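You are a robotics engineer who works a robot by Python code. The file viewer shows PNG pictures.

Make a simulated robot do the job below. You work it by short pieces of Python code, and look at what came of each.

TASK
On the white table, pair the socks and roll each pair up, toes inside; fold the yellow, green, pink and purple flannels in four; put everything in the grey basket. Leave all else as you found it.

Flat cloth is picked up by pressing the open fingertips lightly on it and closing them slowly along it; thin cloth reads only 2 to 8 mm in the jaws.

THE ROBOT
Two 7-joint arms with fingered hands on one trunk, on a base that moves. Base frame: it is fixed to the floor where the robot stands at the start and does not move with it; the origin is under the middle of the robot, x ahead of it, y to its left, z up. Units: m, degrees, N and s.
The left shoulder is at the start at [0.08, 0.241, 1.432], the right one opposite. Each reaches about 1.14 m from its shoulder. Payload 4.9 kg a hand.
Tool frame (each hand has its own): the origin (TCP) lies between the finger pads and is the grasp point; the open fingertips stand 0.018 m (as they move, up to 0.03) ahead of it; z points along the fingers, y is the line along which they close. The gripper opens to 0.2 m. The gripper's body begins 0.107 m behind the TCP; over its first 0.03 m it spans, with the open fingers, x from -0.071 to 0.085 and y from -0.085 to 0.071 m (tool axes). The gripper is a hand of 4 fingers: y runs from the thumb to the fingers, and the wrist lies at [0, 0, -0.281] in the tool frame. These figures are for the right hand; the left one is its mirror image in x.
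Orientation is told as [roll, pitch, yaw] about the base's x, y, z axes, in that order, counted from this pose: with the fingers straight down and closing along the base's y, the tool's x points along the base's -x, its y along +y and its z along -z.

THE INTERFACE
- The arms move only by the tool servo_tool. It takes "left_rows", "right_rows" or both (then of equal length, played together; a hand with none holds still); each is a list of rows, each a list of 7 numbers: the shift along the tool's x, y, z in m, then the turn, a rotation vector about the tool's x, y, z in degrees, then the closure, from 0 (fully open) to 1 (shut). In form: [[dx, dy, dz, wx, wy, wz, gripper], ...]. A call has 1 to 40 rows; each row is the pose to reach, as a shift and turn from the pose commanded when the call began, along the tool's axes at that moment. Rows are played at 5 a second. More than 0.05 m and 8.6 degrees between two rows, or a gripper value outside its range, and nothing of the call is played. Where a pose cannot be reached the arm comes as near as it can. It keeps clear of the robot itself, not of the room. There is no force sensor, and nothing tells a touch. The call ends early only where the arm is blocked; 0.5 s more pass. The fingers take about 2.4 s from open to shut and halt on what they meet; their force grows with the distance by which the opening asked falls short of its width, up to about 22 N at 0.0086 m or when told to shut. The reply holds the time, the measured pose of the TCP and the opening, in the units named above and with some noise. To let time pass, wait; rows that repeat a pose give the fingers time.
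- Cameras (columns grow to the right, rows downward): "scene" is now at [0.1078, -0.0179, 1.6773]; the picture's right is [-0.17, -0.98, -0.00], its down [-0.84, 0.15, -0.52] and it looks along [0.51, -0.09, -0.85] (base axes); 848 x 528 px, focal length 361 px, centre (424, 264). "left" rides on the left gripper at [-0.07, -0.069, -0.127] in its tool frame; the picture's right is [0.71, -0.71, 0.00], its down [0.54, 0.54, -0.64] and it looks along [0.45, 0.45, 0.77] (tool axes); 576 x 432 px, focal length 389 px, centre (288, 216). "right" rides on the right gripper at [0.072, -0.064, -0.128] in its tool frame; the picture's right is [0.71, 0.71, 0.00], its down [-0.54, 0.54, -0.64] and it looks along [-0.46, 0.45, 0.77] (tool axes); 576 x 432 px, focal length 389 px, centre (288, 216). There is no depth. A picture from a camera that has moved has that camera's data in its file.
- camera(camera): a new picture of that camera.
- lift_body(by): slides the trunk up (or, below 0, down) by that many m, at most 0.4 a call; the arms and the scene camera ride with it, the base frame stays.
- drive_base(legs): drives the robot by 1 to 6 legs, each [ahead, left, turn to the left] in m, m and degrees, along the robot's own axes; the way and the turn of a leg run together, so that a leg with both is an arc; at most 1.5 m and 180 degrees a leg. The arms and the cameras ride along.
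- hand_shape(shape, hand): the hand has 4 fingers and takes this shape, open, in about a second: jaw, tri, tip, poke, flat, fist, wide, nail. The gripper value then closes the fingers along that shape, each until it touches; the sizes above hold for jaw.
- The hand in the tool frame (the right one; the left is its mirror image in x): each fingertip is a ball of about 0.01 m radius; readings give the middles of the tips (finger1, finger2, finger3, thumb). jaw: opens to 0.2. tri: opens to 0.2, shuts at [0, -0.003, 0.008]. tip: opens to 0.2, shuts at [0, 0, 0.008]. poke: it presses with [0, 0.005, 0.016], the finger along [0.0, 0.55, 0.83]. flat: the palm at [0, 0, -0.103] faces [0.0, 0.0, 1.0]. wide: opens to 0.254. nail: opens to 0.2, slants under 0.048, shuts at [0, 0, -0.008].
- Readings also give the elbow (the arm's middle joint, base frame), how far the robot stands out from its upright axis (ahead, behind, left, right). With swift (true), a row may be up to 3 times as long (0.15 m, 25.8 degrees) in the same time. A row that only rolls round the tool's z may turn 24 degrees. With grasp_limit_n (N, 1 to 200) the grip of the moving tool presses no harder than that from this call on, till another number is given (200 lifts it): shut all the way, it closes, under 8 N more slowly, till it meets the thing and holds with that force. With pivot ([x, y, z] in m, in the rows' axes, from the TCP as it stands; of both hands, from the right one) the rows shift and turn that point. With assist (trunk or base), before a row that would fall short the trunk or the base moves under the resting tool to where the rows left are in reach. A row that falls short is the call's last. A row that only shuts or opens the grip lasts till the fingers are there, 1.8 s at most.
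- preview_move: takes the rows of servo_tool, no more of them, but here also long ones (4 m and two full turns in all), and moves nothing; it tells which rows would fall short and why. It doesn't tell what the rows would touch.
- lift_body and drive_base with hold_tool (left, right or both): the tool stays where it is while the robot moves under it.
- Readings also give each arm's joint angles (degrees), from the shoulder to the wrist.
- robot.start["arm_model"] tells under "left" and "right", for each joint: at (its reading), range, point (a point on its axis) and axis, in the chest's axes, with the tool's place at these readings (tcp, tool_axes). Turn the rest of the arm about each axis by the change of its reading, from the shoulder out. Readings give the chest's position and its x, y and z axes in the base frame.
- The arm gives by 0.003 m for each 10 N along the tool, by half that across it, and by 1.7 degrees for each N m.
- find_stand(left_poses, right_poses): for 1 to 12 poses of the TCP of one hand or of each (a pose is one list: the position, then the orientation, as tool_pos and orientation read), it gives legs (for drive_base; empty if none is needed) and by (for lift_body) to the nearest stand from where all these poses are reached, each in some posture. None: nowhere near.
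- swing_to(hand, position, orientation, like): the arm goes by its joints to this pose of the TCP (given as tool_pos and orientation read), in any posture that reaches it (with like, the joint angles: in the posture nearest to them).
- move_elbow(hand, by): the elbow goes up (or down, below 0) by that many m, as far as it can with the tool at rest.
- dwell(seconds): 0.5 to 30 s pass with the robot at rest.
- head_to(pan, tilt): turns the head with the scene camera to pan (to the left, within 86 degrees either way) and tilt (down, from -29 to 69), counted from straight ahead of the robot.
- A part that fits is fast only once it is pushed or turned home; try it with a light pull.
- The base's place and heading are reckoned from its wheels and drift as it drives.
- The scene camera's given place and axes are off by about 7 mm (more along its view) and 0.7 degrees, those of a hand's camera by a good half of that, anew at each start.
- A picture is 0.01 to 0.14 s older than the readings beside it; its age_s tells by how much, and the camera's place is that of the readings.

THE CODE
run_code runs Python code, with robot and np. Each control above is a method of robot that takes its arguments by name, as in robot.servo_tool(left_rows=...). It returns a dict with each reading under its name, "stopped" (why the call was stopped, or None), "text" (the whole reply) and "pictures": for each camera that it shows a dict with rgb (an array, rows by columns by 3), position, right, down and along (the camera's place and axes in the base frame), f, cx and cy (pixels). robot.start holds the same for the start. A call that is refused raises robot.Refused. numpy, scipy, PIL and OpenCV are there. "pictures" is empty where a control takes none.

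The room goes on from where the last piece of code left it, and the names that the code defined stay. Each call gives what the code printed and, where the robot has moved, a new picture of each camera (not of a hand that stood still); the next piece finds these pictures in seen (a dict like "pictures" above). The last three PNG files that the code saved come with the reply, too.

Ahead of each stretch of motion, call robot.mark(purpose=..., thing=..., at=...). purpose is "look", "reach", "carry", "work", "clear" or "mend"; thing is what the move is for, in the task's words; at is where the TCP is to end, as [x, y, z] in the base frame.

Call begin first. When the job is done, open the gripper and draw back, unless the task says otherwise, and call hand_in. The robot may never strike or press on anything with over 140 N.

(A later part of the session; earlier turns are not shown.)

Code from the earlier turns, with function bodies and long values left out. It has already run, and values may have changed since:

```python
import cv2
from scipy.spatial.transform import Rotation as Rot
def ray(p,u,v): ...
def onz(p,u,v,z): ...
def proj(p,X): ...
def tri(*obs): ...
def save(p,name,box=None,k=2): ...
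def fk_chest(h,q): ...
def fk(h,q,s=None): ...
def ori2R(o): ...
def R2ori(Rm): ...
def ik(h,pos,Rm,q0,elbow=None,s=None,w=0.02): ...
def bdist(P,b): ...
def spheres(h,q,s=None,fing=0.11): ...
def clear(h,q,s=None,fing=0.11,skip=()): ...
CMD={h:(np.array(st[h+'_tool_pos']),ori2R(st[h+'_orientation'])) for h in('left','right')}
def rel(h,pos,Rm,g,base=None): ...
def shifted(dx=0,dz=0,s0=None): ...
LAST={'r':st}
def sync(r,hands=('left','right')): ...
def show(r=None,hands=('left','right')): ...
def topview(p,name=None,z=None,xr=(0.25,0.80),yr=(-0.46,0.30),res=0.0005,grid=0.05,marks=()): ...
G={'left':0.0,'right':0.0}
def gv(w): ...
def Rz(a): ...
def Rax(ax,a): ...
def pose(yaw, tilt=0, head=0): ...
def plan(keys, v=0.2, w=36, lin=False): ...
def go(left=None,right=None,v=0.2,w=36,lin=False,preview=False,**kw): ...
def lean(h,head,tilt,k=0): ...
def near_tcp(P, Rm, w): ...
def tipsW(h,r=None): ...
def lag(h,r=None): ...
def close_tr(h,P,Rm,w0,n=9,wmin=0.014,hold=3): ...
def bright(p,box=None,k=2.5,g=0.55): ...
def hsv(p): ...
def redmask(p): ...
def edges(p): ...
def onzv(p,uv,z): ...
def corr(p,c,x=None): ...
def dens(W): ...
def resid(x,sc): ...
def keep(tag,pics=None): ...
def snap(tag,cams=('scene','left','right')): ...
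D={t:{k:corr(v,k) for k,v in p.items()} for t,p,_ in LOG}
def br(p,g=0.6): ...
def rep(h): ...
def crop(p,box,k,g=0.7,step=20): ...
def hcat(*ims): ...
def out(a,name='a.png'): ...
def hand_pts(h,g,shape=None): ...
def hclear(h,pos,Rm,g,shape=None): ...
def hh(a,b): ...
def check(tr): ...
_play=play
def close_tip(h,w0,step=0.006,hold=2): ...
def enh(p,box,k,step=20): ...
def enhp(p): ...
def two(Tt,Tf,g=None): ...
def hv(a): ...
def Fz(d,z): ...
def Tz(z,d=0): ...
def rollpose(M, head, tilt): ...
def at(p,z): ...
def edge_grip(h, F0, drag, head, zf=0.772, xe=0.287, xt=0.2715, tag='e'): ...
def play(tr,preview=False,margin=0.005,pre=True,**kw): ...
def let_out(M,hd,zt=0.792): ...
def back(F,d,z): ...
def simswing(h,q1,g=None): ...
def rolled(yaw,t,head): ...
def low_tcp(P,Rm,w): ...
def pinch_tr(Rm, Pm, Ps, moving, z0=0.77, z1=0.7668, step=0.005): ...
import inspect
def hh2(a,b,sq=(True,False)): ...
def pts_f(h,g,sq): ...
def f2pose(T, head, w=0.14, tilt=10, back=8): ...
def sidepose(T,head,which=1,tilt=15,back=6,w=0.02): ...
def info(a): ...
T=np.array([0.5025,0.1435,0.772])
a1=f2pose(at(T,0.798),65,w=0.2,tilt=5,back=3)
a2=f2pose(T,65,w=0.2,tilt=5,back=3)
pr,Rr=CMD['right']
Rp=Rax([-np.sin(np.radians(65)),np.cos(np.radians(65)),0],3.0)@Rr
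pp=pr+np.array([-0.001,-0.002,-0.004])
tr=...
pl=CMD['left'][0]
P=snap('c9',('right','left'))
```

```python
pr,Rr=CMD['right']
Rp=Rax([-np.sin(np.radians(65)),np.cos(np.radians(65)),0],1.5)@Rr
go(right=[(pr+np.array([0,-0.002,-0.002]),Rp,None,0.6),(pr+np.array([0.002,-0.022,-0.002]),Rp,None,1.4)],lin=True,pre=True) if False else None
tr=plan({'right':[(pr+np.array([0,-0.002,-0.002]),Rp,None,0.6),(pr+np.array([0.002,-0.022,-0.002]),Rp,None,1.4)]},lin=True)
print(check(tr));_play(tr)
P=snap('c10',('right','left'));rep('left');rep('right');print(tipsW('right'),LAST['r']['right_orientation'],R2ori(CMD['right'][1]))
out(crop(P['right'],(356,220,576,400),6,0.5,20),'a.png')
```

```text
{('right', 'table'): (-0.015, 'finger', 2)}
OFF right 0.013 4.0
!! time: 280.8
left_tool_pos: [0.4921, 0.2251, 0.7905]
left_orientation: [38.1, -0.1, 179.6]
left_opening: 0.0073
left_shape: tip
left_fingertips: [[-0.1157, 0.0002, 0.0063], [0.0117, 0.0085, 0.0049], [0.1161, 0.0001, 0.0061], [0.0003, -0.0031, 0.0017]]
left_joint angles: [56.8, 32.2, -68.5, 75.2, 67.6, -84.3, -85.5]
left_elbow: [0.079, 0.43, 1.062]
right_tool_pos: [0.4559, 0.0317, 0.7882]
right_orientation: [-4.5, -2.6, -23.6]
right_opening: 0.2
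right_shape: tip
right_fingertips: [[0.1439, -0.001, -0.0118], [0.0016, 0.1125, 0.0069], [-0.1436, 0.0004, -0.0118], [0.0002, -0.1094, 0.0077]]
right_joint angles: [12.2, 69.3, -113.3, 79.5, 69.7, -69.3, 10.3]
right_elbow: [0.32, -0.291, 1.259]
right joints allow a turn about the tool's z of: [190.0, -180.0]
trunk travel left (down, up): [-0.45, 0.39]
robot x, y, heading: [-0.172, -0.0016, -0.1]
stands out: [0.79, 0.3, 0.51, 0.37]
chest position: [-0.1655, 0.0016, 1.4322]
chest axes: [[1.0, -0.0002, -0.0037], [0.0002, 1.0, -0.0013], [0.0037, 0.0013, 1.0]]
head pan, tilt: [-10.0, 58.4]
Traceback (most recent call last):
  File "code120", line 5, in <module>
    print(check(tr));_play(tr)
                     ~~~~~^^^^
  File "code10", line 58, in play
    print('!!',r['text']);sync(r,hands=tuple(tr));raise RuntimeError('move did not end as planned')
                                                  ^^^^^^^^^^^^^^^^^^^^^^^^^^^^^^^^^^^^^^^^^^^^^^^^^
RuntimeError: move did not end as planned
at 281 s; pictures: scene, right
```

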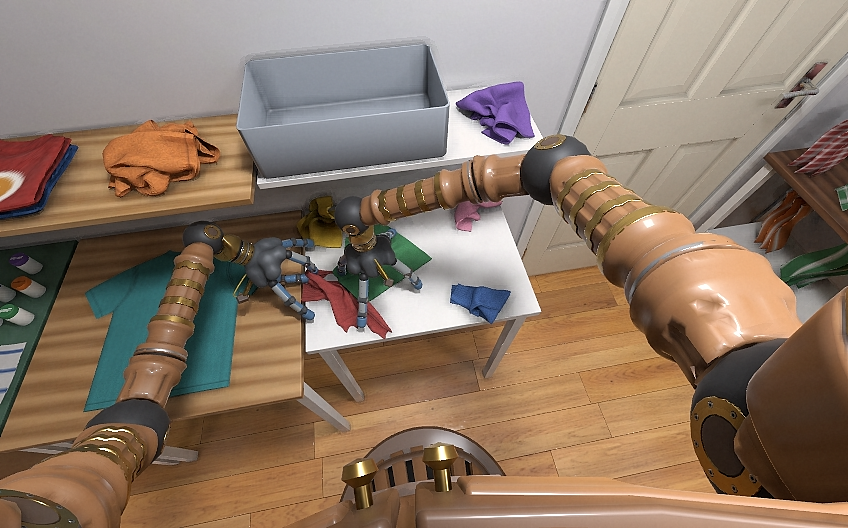

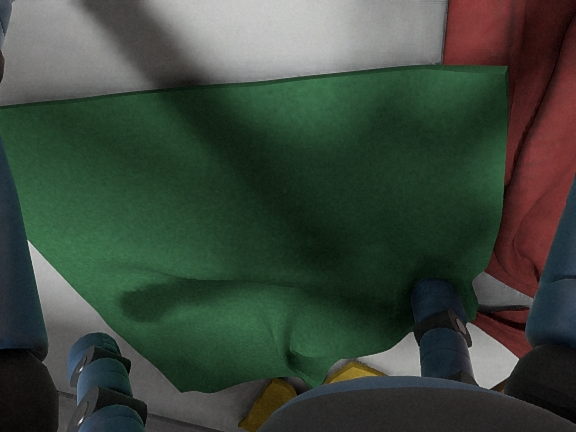

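```python
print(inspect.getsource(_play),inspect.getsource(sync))
CMD['right']=(pr+np.array([0.002,-0.022,-0.002]),Rp)
P=snap('c10',('right','left'));rep('left');rep('right');print(tipsW('right'),LAST['r']['right_orientation'],R2ori(CMD['right'][1]))
out(crop(P['right'],(356,220,576,400),6,0.5,20),'a.png')
```

```text
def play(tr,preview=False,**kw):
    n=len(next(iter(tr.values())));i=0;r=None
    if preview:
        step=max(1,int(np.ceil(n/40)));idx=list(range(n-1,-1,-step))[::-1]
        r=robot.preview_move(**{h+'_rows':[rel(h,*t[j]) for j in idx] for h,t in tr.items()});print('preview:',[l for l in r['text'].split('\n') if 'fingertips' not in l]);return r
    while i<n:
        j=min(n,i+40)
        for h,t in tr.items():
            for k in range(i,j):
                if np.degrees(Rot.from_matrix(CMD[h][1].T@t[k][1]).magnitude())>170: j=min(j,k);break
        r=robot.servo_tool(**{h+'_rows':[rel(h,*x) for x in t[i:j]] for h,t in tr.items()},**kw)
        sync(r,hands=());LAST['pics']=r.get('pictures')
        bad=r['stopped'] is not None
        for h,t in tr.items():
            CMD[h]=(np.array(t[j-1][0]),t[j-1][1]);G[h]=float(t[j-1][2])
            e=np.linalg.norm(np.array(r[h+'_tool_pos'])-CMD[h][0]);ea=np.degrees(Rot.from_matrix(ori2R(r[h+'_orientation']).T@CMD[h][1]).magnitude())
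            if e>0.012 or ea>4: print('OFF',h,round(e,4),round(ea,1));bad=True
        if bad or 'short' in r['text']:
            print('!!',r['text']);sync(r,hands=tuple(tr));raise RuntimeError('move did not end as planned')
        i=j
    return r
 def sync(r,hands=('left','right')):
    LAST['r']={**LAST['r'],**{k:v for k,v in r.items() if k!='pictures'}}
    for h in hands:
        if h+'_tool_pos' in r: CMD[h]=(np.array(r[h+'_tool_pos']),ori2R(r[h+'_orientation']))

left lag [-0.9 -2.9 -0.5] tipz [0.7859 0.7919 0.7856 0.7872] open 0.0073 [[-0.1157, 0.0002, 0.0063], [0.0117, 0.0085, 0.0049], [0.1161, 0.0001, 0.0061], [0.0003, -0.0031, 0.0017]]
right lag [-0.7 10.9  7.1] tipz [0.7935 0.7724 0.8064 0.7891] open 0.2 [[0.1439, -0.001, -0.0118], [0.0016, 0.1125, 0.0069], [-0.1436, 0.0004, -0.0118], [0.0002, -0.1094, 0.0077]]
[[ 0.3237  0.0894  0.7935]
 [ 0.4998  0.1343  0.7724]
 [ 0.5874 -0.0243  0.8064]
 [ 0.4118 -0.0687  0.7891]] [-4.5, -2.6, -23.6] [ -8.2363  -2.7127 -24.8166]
at 281 s; pictures: a.png
```

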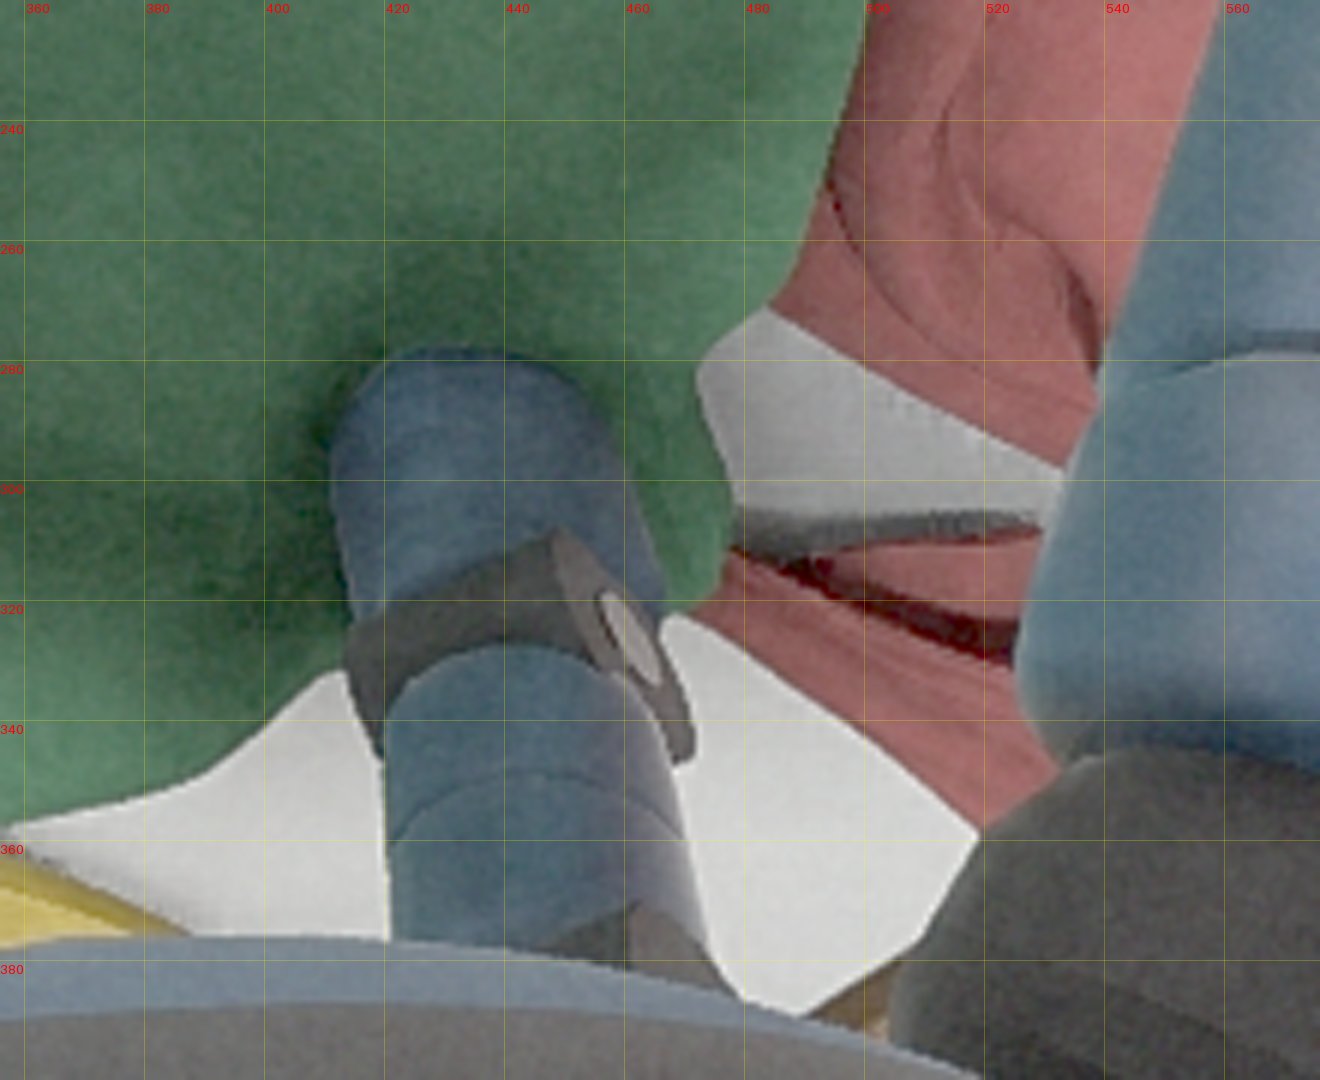

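```python
tags=[t for t in ['clear','r3f','rb1','rb2','rb3','rb4','rb5','gr1','gr2','rb6','rb9','rb10','gr3','gr4','j1'] if 'scene' in D[t]]
print(tags)
ims=[]
for t in tags:
    a=bright(D[t]['scene'],(290,190,480,345),2.4,0.8).copy();cv2.putText(a,t,(5,25),0,0.9,(255,255,0),2);ims.append(a)
while len(ims)%4: ims.append(np.zeros_like(ims[0]))
out(np.vstack([hcat(*ims[i:i+4]) for i in range(0,len(ims),4)]),'a.png')
```

```text
['clear', 'r3f', 'rb1', 'rb4', 'rb5', 'gr1', 'gr2', 'rb6', 'rb9', 'rb10', 'gr3', 'gr4', 'j1']
at 281 s; pictures: a.png
```

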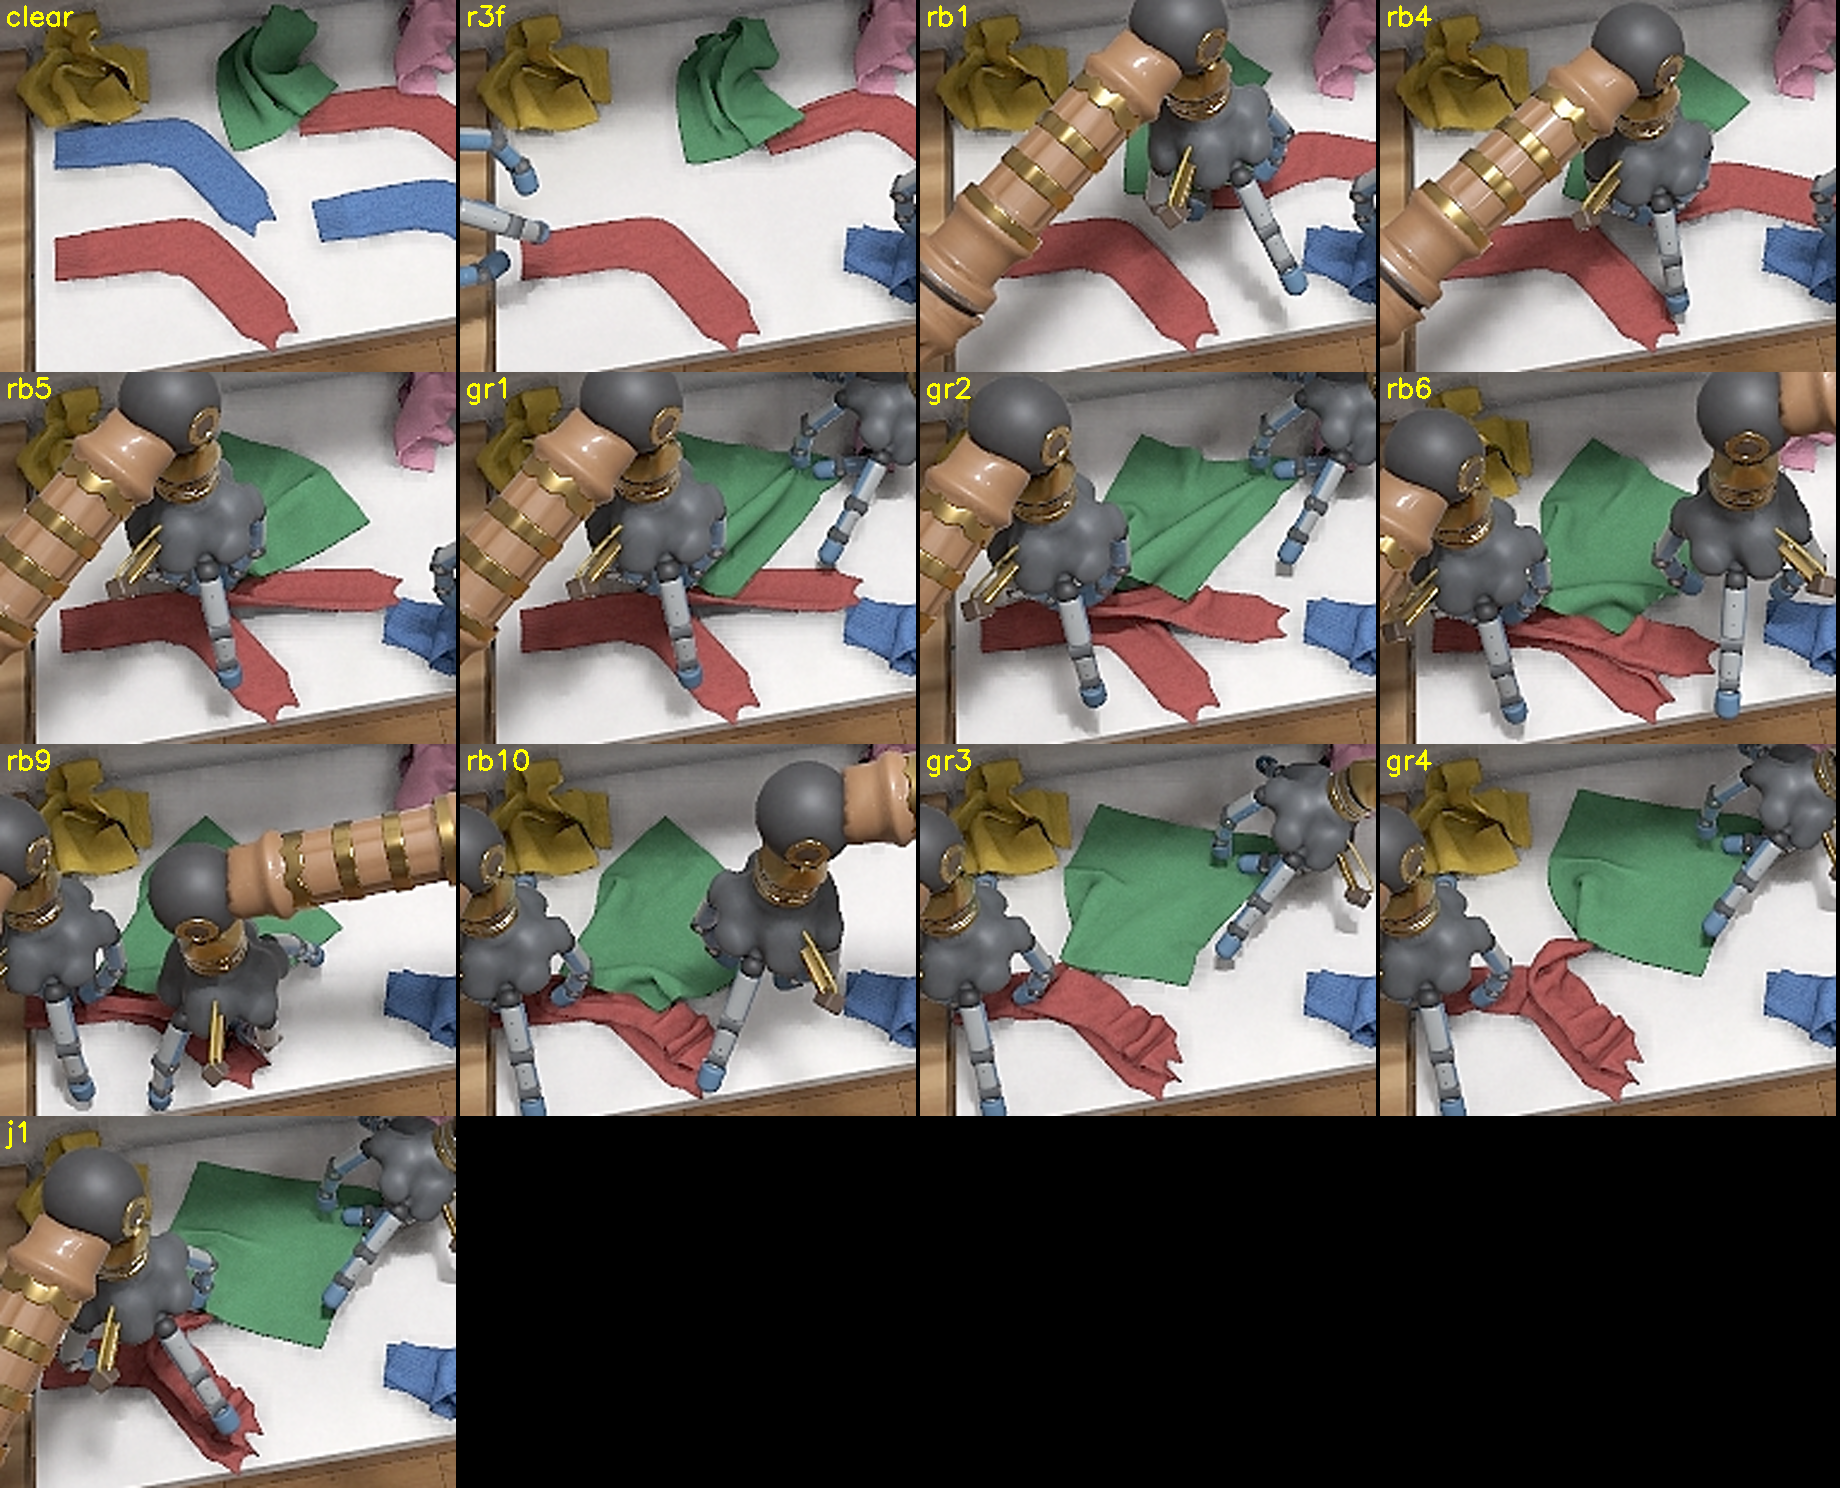

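```python
def play(tr,preview=False,margin=0.005,pre=True,tol=0.012,tola=4,tdepth=0.012,**kw):
    n=len(next(iter(tr.values())));step=max(1,int(np.ceil(n/40)));idx=list(range(n-1,-1,-step))[::-1]
    c=check(tr)
    if c: print('near:',c)
    if pre or preview:
        try:
            t=robot.preview_move(**{h+'_rows':[rel(h,*x[j]) for j in idx] for h,x in tr.items()})['text']
            if preview: print('preview:',n,'rows',[l for l in t.split('\n') if 'fingertips' not in l]);return
            if 'fall short' in t: print(t);raise RuntimeError('would fall short, not played')
        except robot.Refused as e:
            print('no preview',e)
            if preview: return
    for (h,k),(d,nm,i) in c.items():
        if (k=='table' and d<-tdepth) or (k!='table' and d<margin): raise RuntimeError('too near, not played')
    i=0
    while i<n:
        j=min(n,i+40)
        for h,t in tr.items():
            for k in range(i,j):
                if np.degrees(Rot.from_matrix(CMD[h][1].T@t[k][1]).magnitude())>170: j=min(j,k);break
        r=robot.servo_tool(**{h+'_rows':[rel(h,*x) for x in t[i:j]] for h,t in tr.items()},**kw)
        sync(r,hands=());bad=r['stopped'] is not None or 'short' in r['text'];off=False
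        for h,t in tr.items():
            CMD[h]=(np.array(t[j-1][0]),t[j-1][1]);G[h]=float(t[j-1][2])
            e=np.linalg.norm(np.array(r[h+'_tool_pos'])-CMD[h][0]);ea=np.degrees(Rot.from_matrix(ori2R(r[h+'_orientation']).T@CMD[h][1]).magnitude())
            if e>tol or ea>tola: print('OFF',h,round(e,4),round(ea,1));off=True
        if bad:
            print('!!',r['text']);sync(r,hands=tuple(tr));raise RuntimeError('move did not end as planned')
        if off: raise RuntimeError('large lag (CMD kept)')
        i=j
    return r
pl=CMD['left'][0]
for k in range(1,4):
    go(left=[(pl+k*np.array([-0.016,0.006,0.005]),None,None,0.6)],margin=0.0)
    rep('left');print(tipsW('right')[1],lag('right'))
    if np.linalg.norm(lag('left'))<1.8: break
P=snap('c11',('right','left'))
out(crop(P['right'],(356,220,576,400),6,0.5,20),'a.png')
```

```text
near: {('left', 'wshelf'): (0.017, 'wrist', 2), ('left', 'table'): (0.008, 'finger', 0), ('left', 'wtable'): (0.006, 'finger', 0)}
left lag [-0.2 -4.  -1.2] tipz [0.79   0.7963 0.7901 0.7915] open 0.0066 [[-0.1157, 0.0002, 0.0063], [0.0106, 0.0101, 0.006], [0.1161, 0.0001, 0.0061], [0.0003, -0.0031, 0.0017]]
[0.4995 0.133  0.7727] [-1.1278 11.0826  6.8757]
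near: {('left', 'wshelf'): (0.013, 'wrist', 2), ('left', 'table'): (0.013, 'finger', 0), ('left', 'wtable'): (0.011, 'finger', 0)}
left lag [-0.5 -4.6 -1. ] tipz [0.795  0.8011 0.7955 0.7967] open 0.0063 [[-0.1157, 0.0002, 0.0063], [0.0107, 0.0107, 0.007], [0.1161, 0.0001, 0.0061], [0.0003, -0.0031, 0.0017]]
[0.4947 0.1291 0.7717] [-2.6278 11.0826  7.4757]
near: {('left', 'wshelf'): (0.013, 'wrist', 0), ('left', 'table'): (0.018, 'finger', 0), ('left', 'wtable'): (0.015, 'finger', 0)}
left lag [ 0.5 -4.5 -1.7] tipz [0.7993 0.8054 0.7998 0.801 ] open 0.0056 [[-0.1157, 0.0002, 0.0063], [0.0107, 0.0107, 0.007], [0.1161, 0.0001, 0.0061], [0.0003, -0.0031, 0.0017]]
[0.4931 0.1285 0.7712] [-3.2278 10.8826  7.6757]
at 284 s; pictures: scene, left, a.png
```

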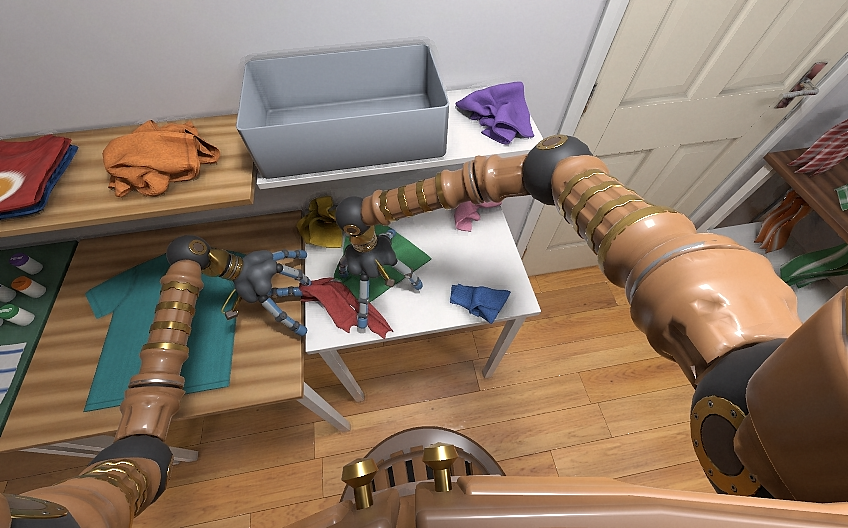

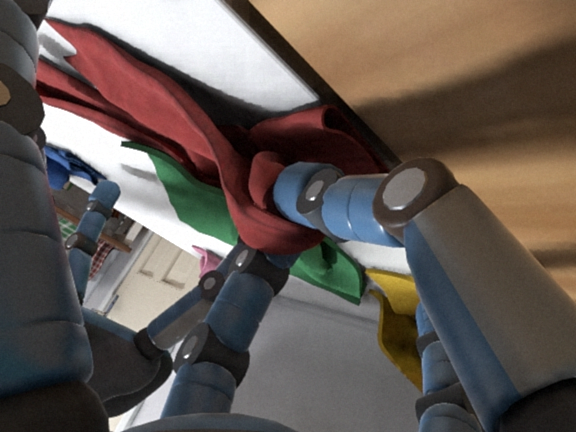

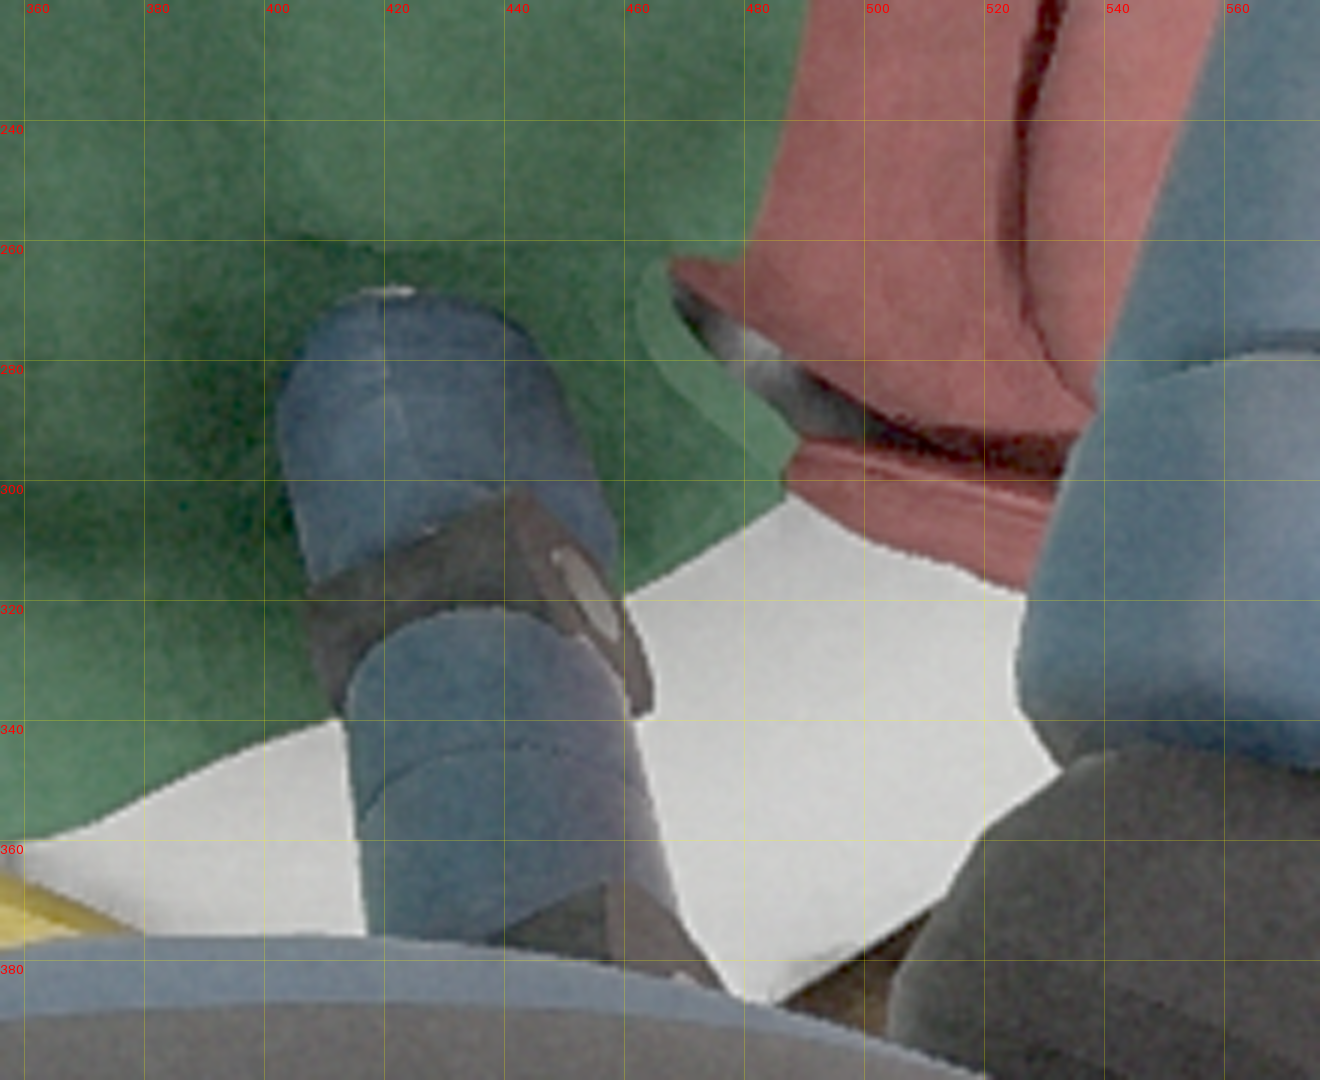

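```python
topview(D['clear']['scene'],'b.png',xr=(0.5,0.78),yr=(-0.25,0.05),res=0.0004)
J0=np.array([0.63,-0.115,0.77]);ims=[]
for t in D:
    if t=='rb1': break
    for c in ('left','right'):
        if c in D[t]:
            p=D[t][c];d=(J0-np.array(p['position']))@np.array(p['along'])
            if d<0.05: continue
            u,v=proj(p,J0)
            if 30<u<546 and 30<v<402 and d<0.42:
                w=int(min(0.06*389/d,u,v,576-u,432-v));a=p['rgb'][int(v)-w:int(v)+w,int(u)-w:int(u)+w]
                a=cv2.resize((255*(a/255.)**0.5).astype(np.uint8),(360,360),interpolation=cv2.INTER_CUBIC);cv2.putText(a,f'{t} {c} {d:.2f}',(5,25),0,0.7,(255,255,0),2);ims.append(a)
print(len(ims));ims=ims[:20]
while len(ims)%5: ims.append(np.zeros_like(ims[0]))
out(np.vstack([hcat(*ims[i:i+5]) for i in range(0,len(ims),5)]),'a.png')
```

```text
19
at 284 s; pictures: b.png, a.png
```

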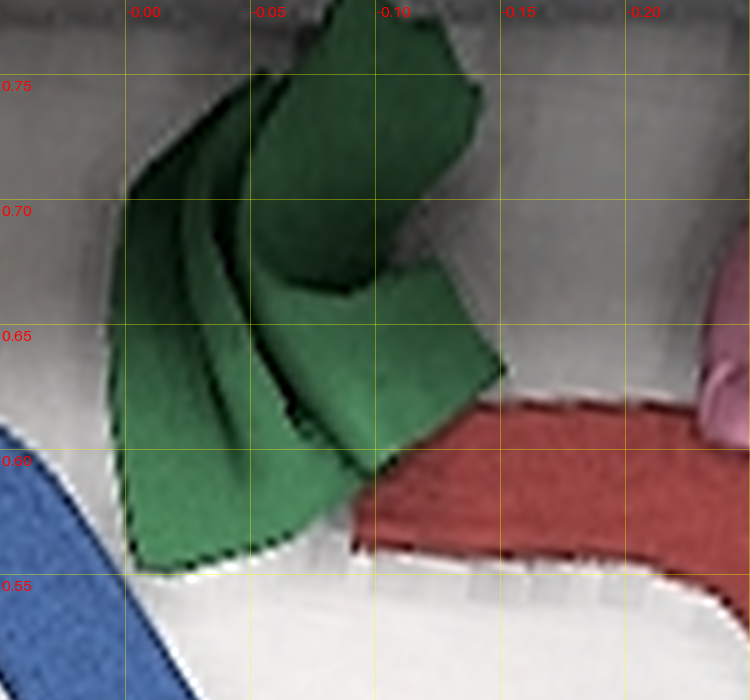

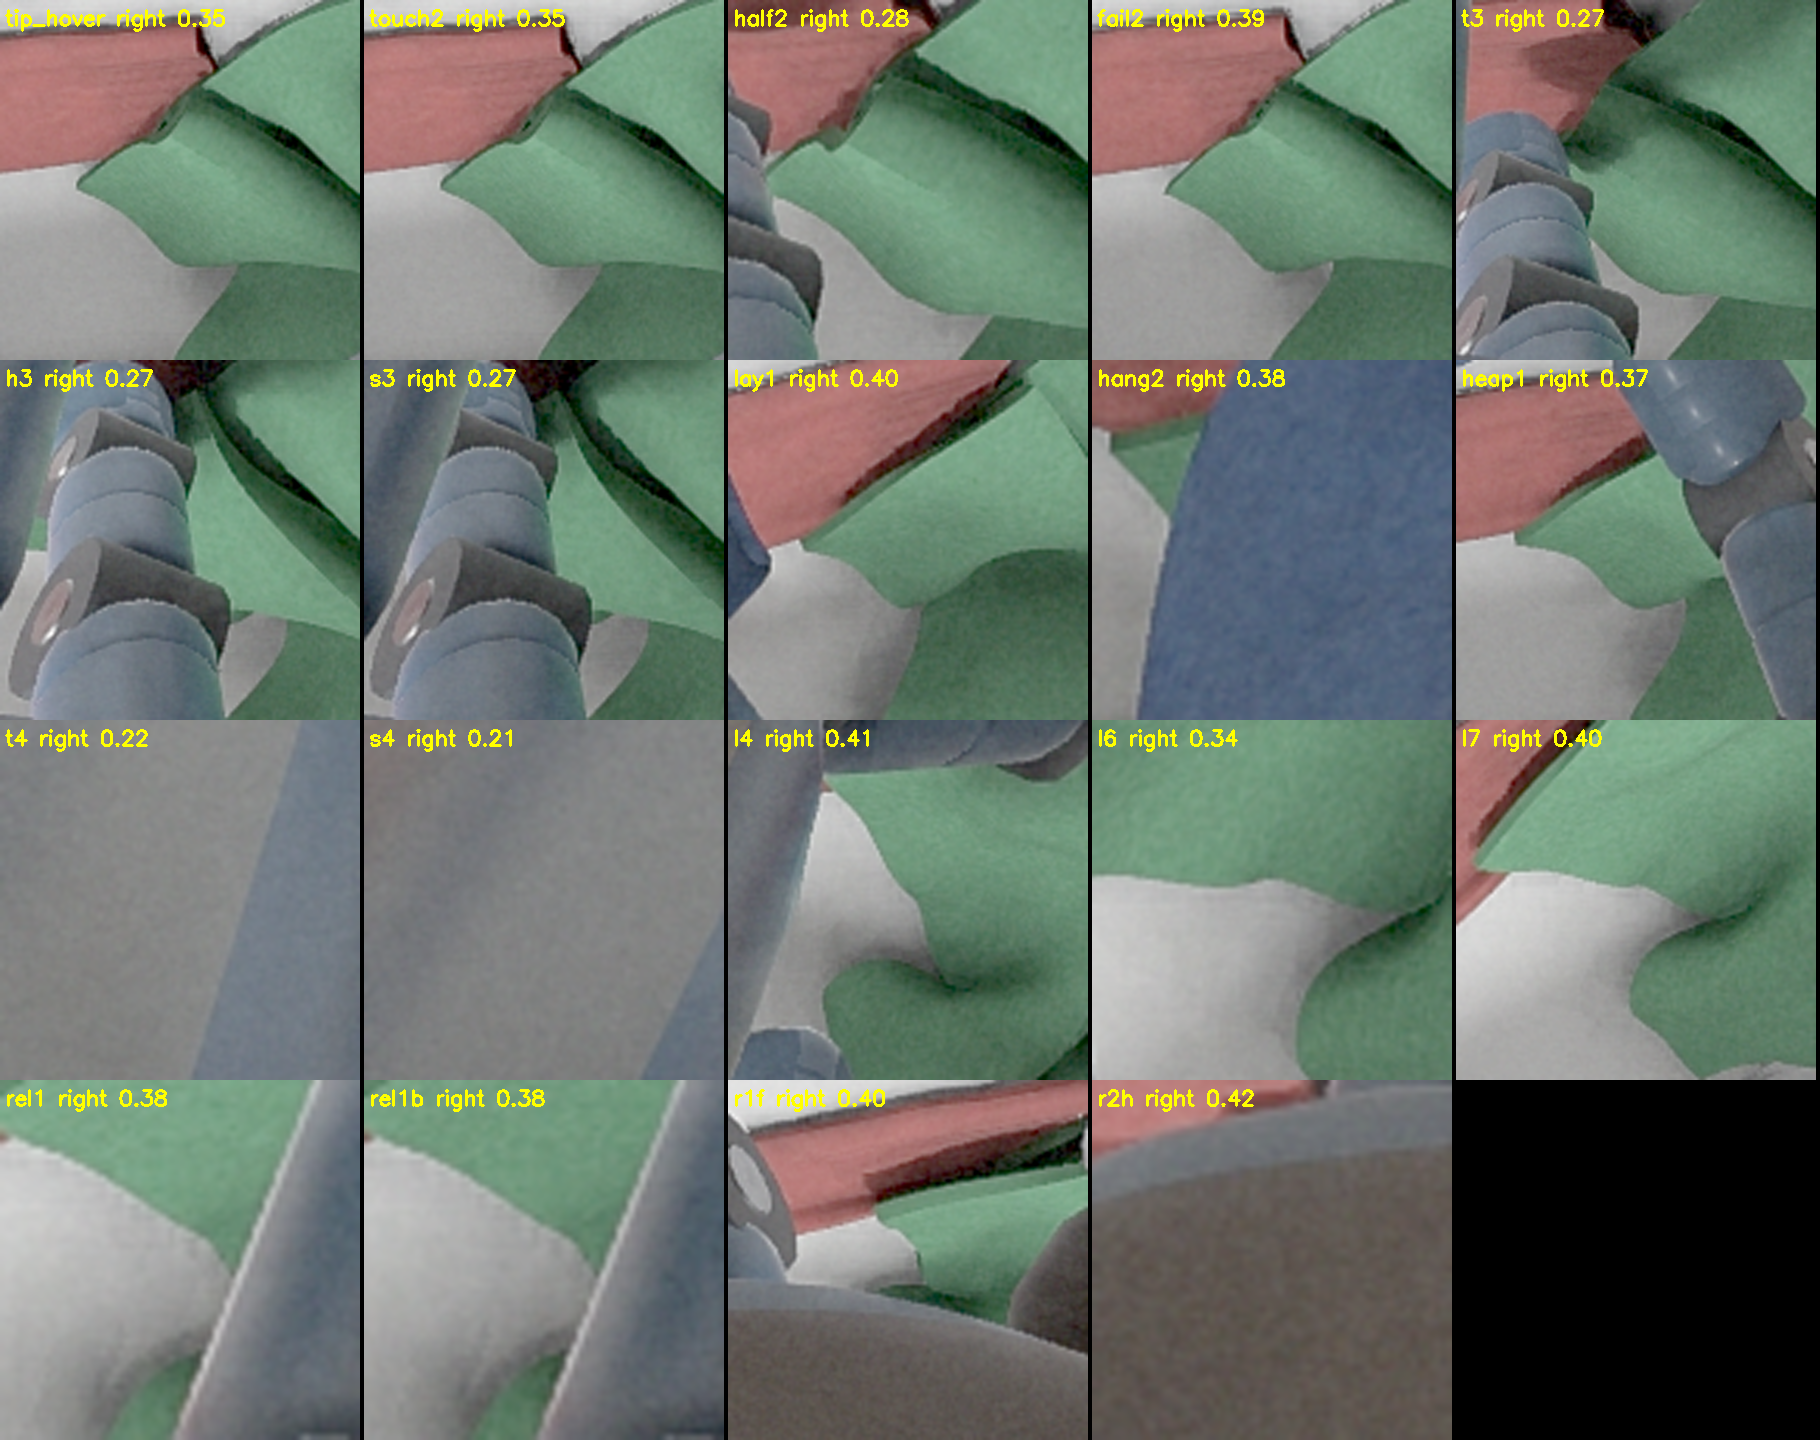

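```python
robot.mark(purpose='mend',thing='red sock caught on green flannel',at=[0.485,0.205,0.79])
pr,Rr=CMD['right']
a1=f2pose((0.495,0.131,0.776),65,w=0.2,tilt=5,back=3);a2=f2pose((0.497,0.118,0.80),65,w=0.2,tilt=5,back=3)
tr=plan({'left':[((0.478,0.215,0.792),None,None,0.8),((0.484,0.210,0.790),None,None),((0.488,0.208,0.788),None,None)],'right':[(pr,Rr,None),(*a1,0.6),(*a2,0.6)]})
play(tr,margin=0.0,tdepth=0.02)
P=snap('c12',('right','left'));rep('left');rep('right')
out(crop(P['right'],(356,200,576,380),6,0.5,20),'a.png')
```

```text
near: {('left', 'wshelf'): (0.014, 'wrist', 0), ('left', 'table'): (0.003, 'finger', 9), ('left', 'wtable'): (0.004, 'finger', 8), ('right', 'table'): (-0.015, 'finger', 0)}
left lag [-0.   0.2  0.8] tipz [0.7842 0.7891 0.7838 0.7853] open 0.004 [[-0.1157, 0.0002, 0.0063], [0.0107, 0.0082, 0.006], [0.1161, 0.0001, 0.0061], [0.0003, -0.0018, 0.003]]
right lag [-1.3  1.8 -0. ] tipz [0.8194 0.7993 0.8343 0.8147] open 0.1993 [[0.1439, -0.001, -0.0118], [-0.0008, 0.1093, 0.0086], [-0.1436, 0.0004, -0.0118], [0.0002, -0.1094, 0.0077]]
at 287 s; pictures: scene, right, left, a.png
```

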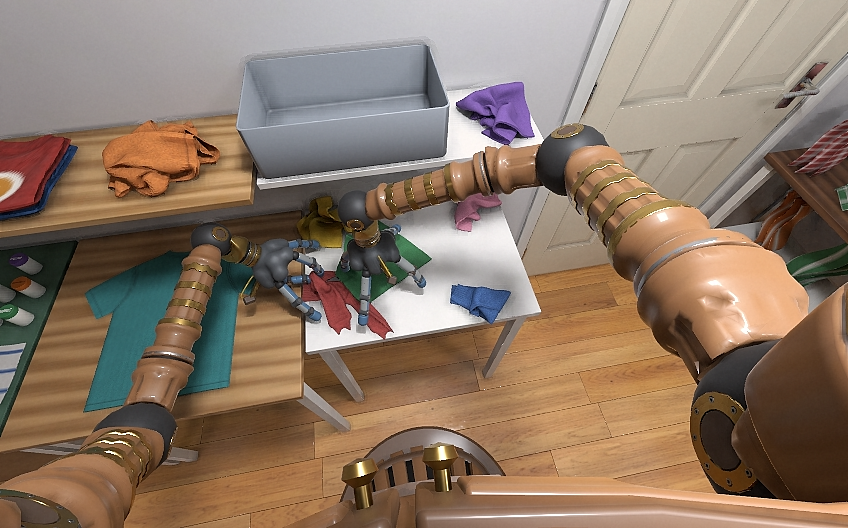

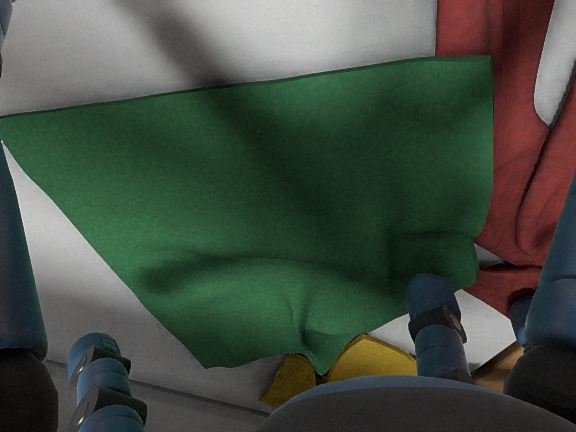

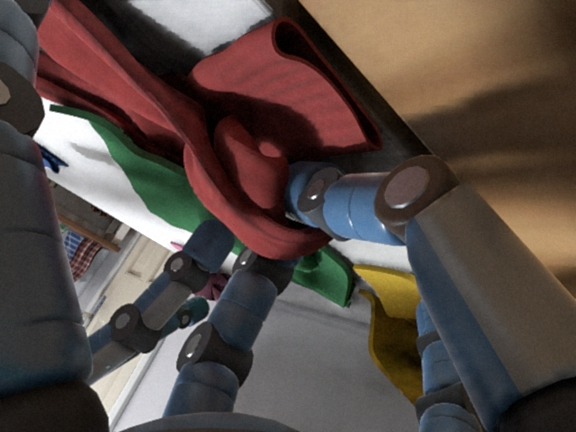

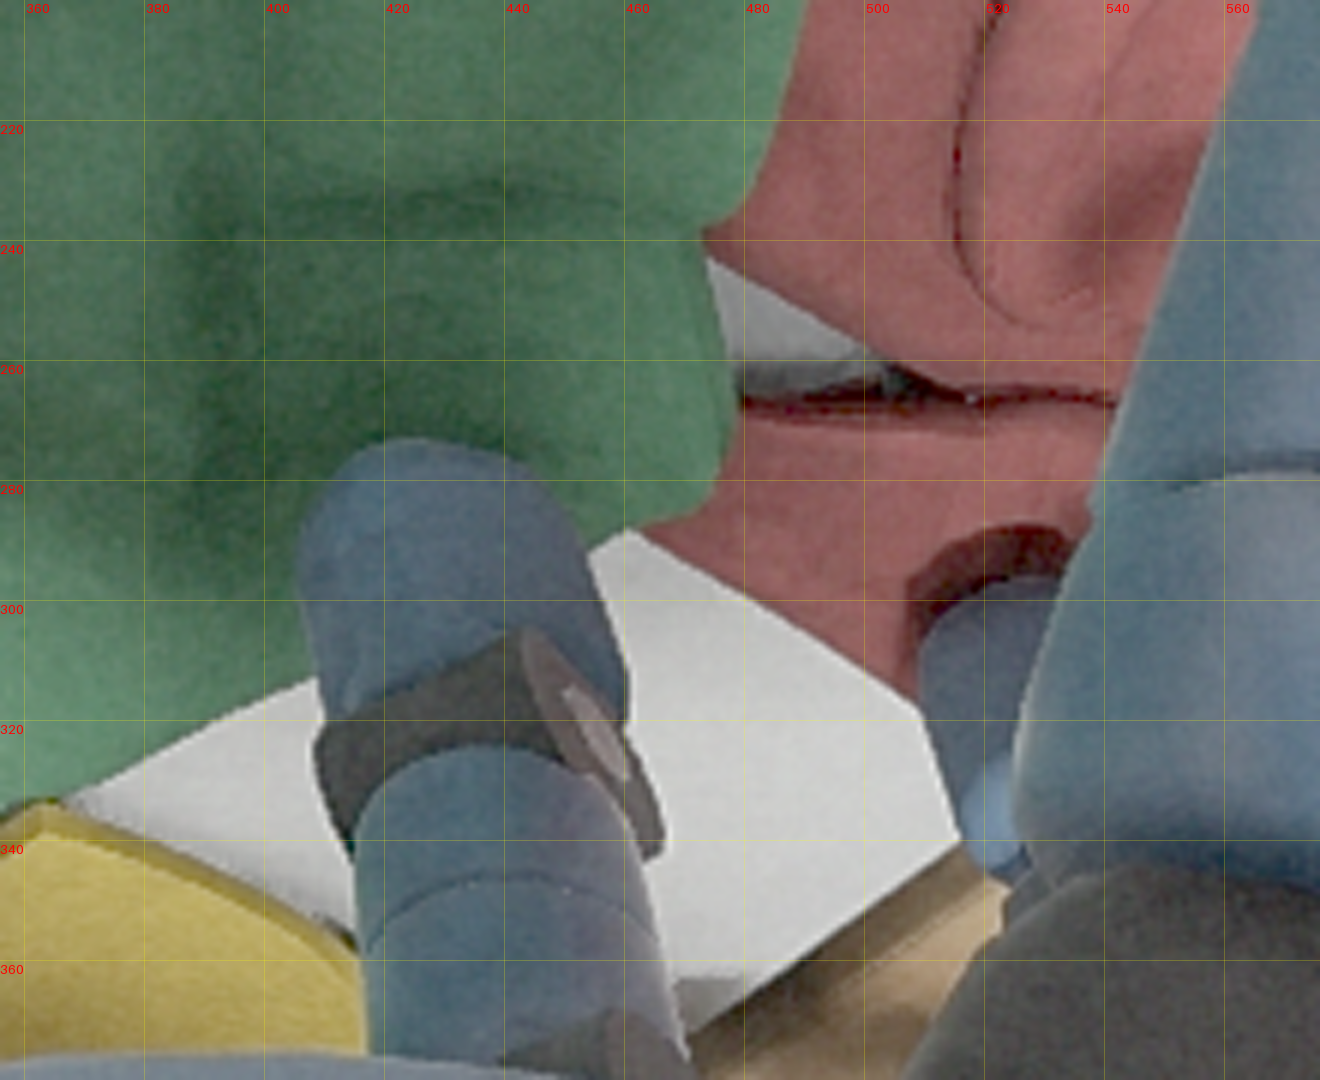

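```python
acc=np.mean([robot.camera(camera='right')['pictures']['right']['rgb'].astype(float) for _ in range(6)],0)
q=dict(P['right']);q['rgb']=acc.astype(np.uint8)
out(crop(q,(380,220,500,320),10,0.45,10),'a.png')
topview(P['right'],'b.png',z=0.772,xr=(0.42,0.6),yr=(0.03,0.25),res=0.0002,marks=[tipsW('left')[1],tipsW('left')[3],tipsW('right')[1]])
```

```text
at 290 s; pictures: a.png, b.png
```

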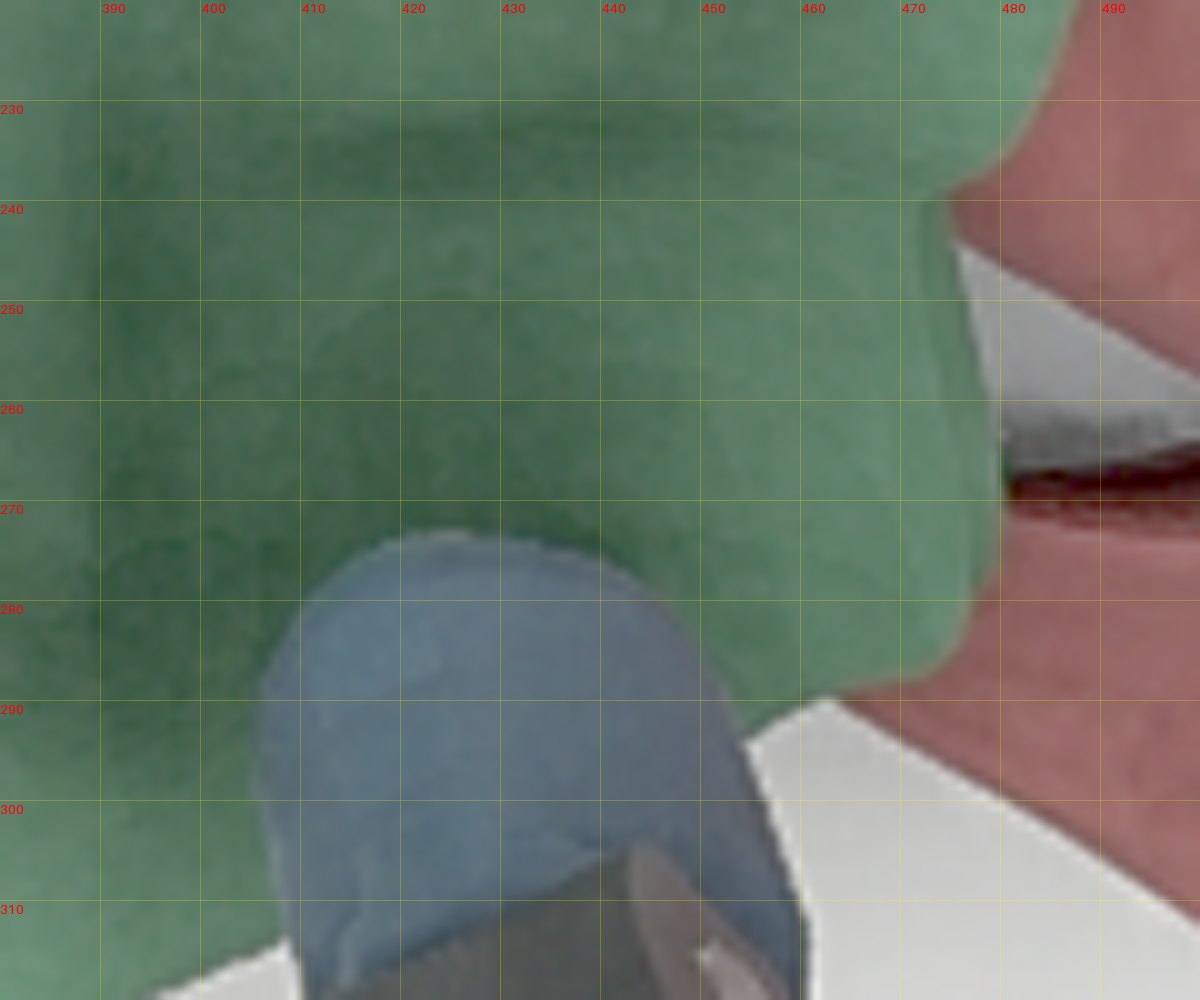

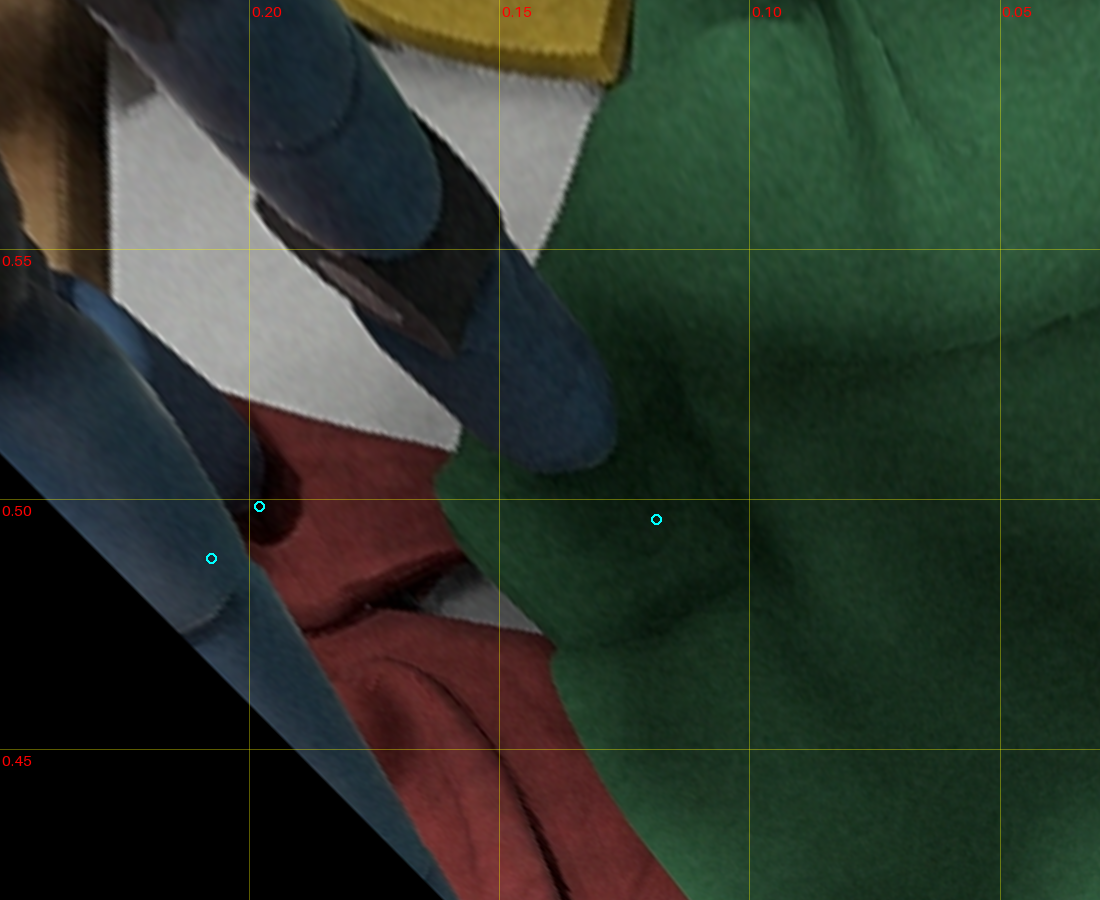

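```python
a2=f2pose((0.503,0.112,0.803),65,w=0.2,tilt=5,back=3)
go(left=[((0.485,0.228,0.790),None,None,0.8)],right=[(*a2,0.8)],margin=0.0)
P=snap('c13',('right','left'));rep('left');rep('right')
out(crop(P['right'],(356,200,576,380),6,0.5,20),'a.png')
topview(P['right'],'b.png',z=0.772,xr=(0.42,0.6),yr=(0.03,0.25),res=0.0002,marks=[tipsW('left')[1],tipsW('left')[3],tipsW('right')[1]])
```

```text
near: {('left', 'wshelf'): (0.023, 'wrist', 2), ('left', 'table'): (0.003, 'finger', 0), ('left', 'wtable'): (0.002, 'finger', 1)}
left lag [0.3 0.6 0.2] tipz [0.7856 0.7909 0.7852 0.7867] open 0.004 [[-0.1157, 0.0002, 0.0063], [0.0117, 0.0082, 0.0055], [0.1161, 0.0001, 0.0061], [0.0003, -0.0018, 0.003]]
right lag [-0.8  1.9 -0.8] tipz [0.8216 0.8013 0.8365 0.817 ] open 0.1993 [[0.1439, -0.001, -0.0118], [-0.0008, 0.1093, 0.0086], [-0.1436, 0.0004, -0.0118], [0.0002, -0.1094, 0.0077]]
at 295 s; pictures: scene, right, left, a.png, b.png
```

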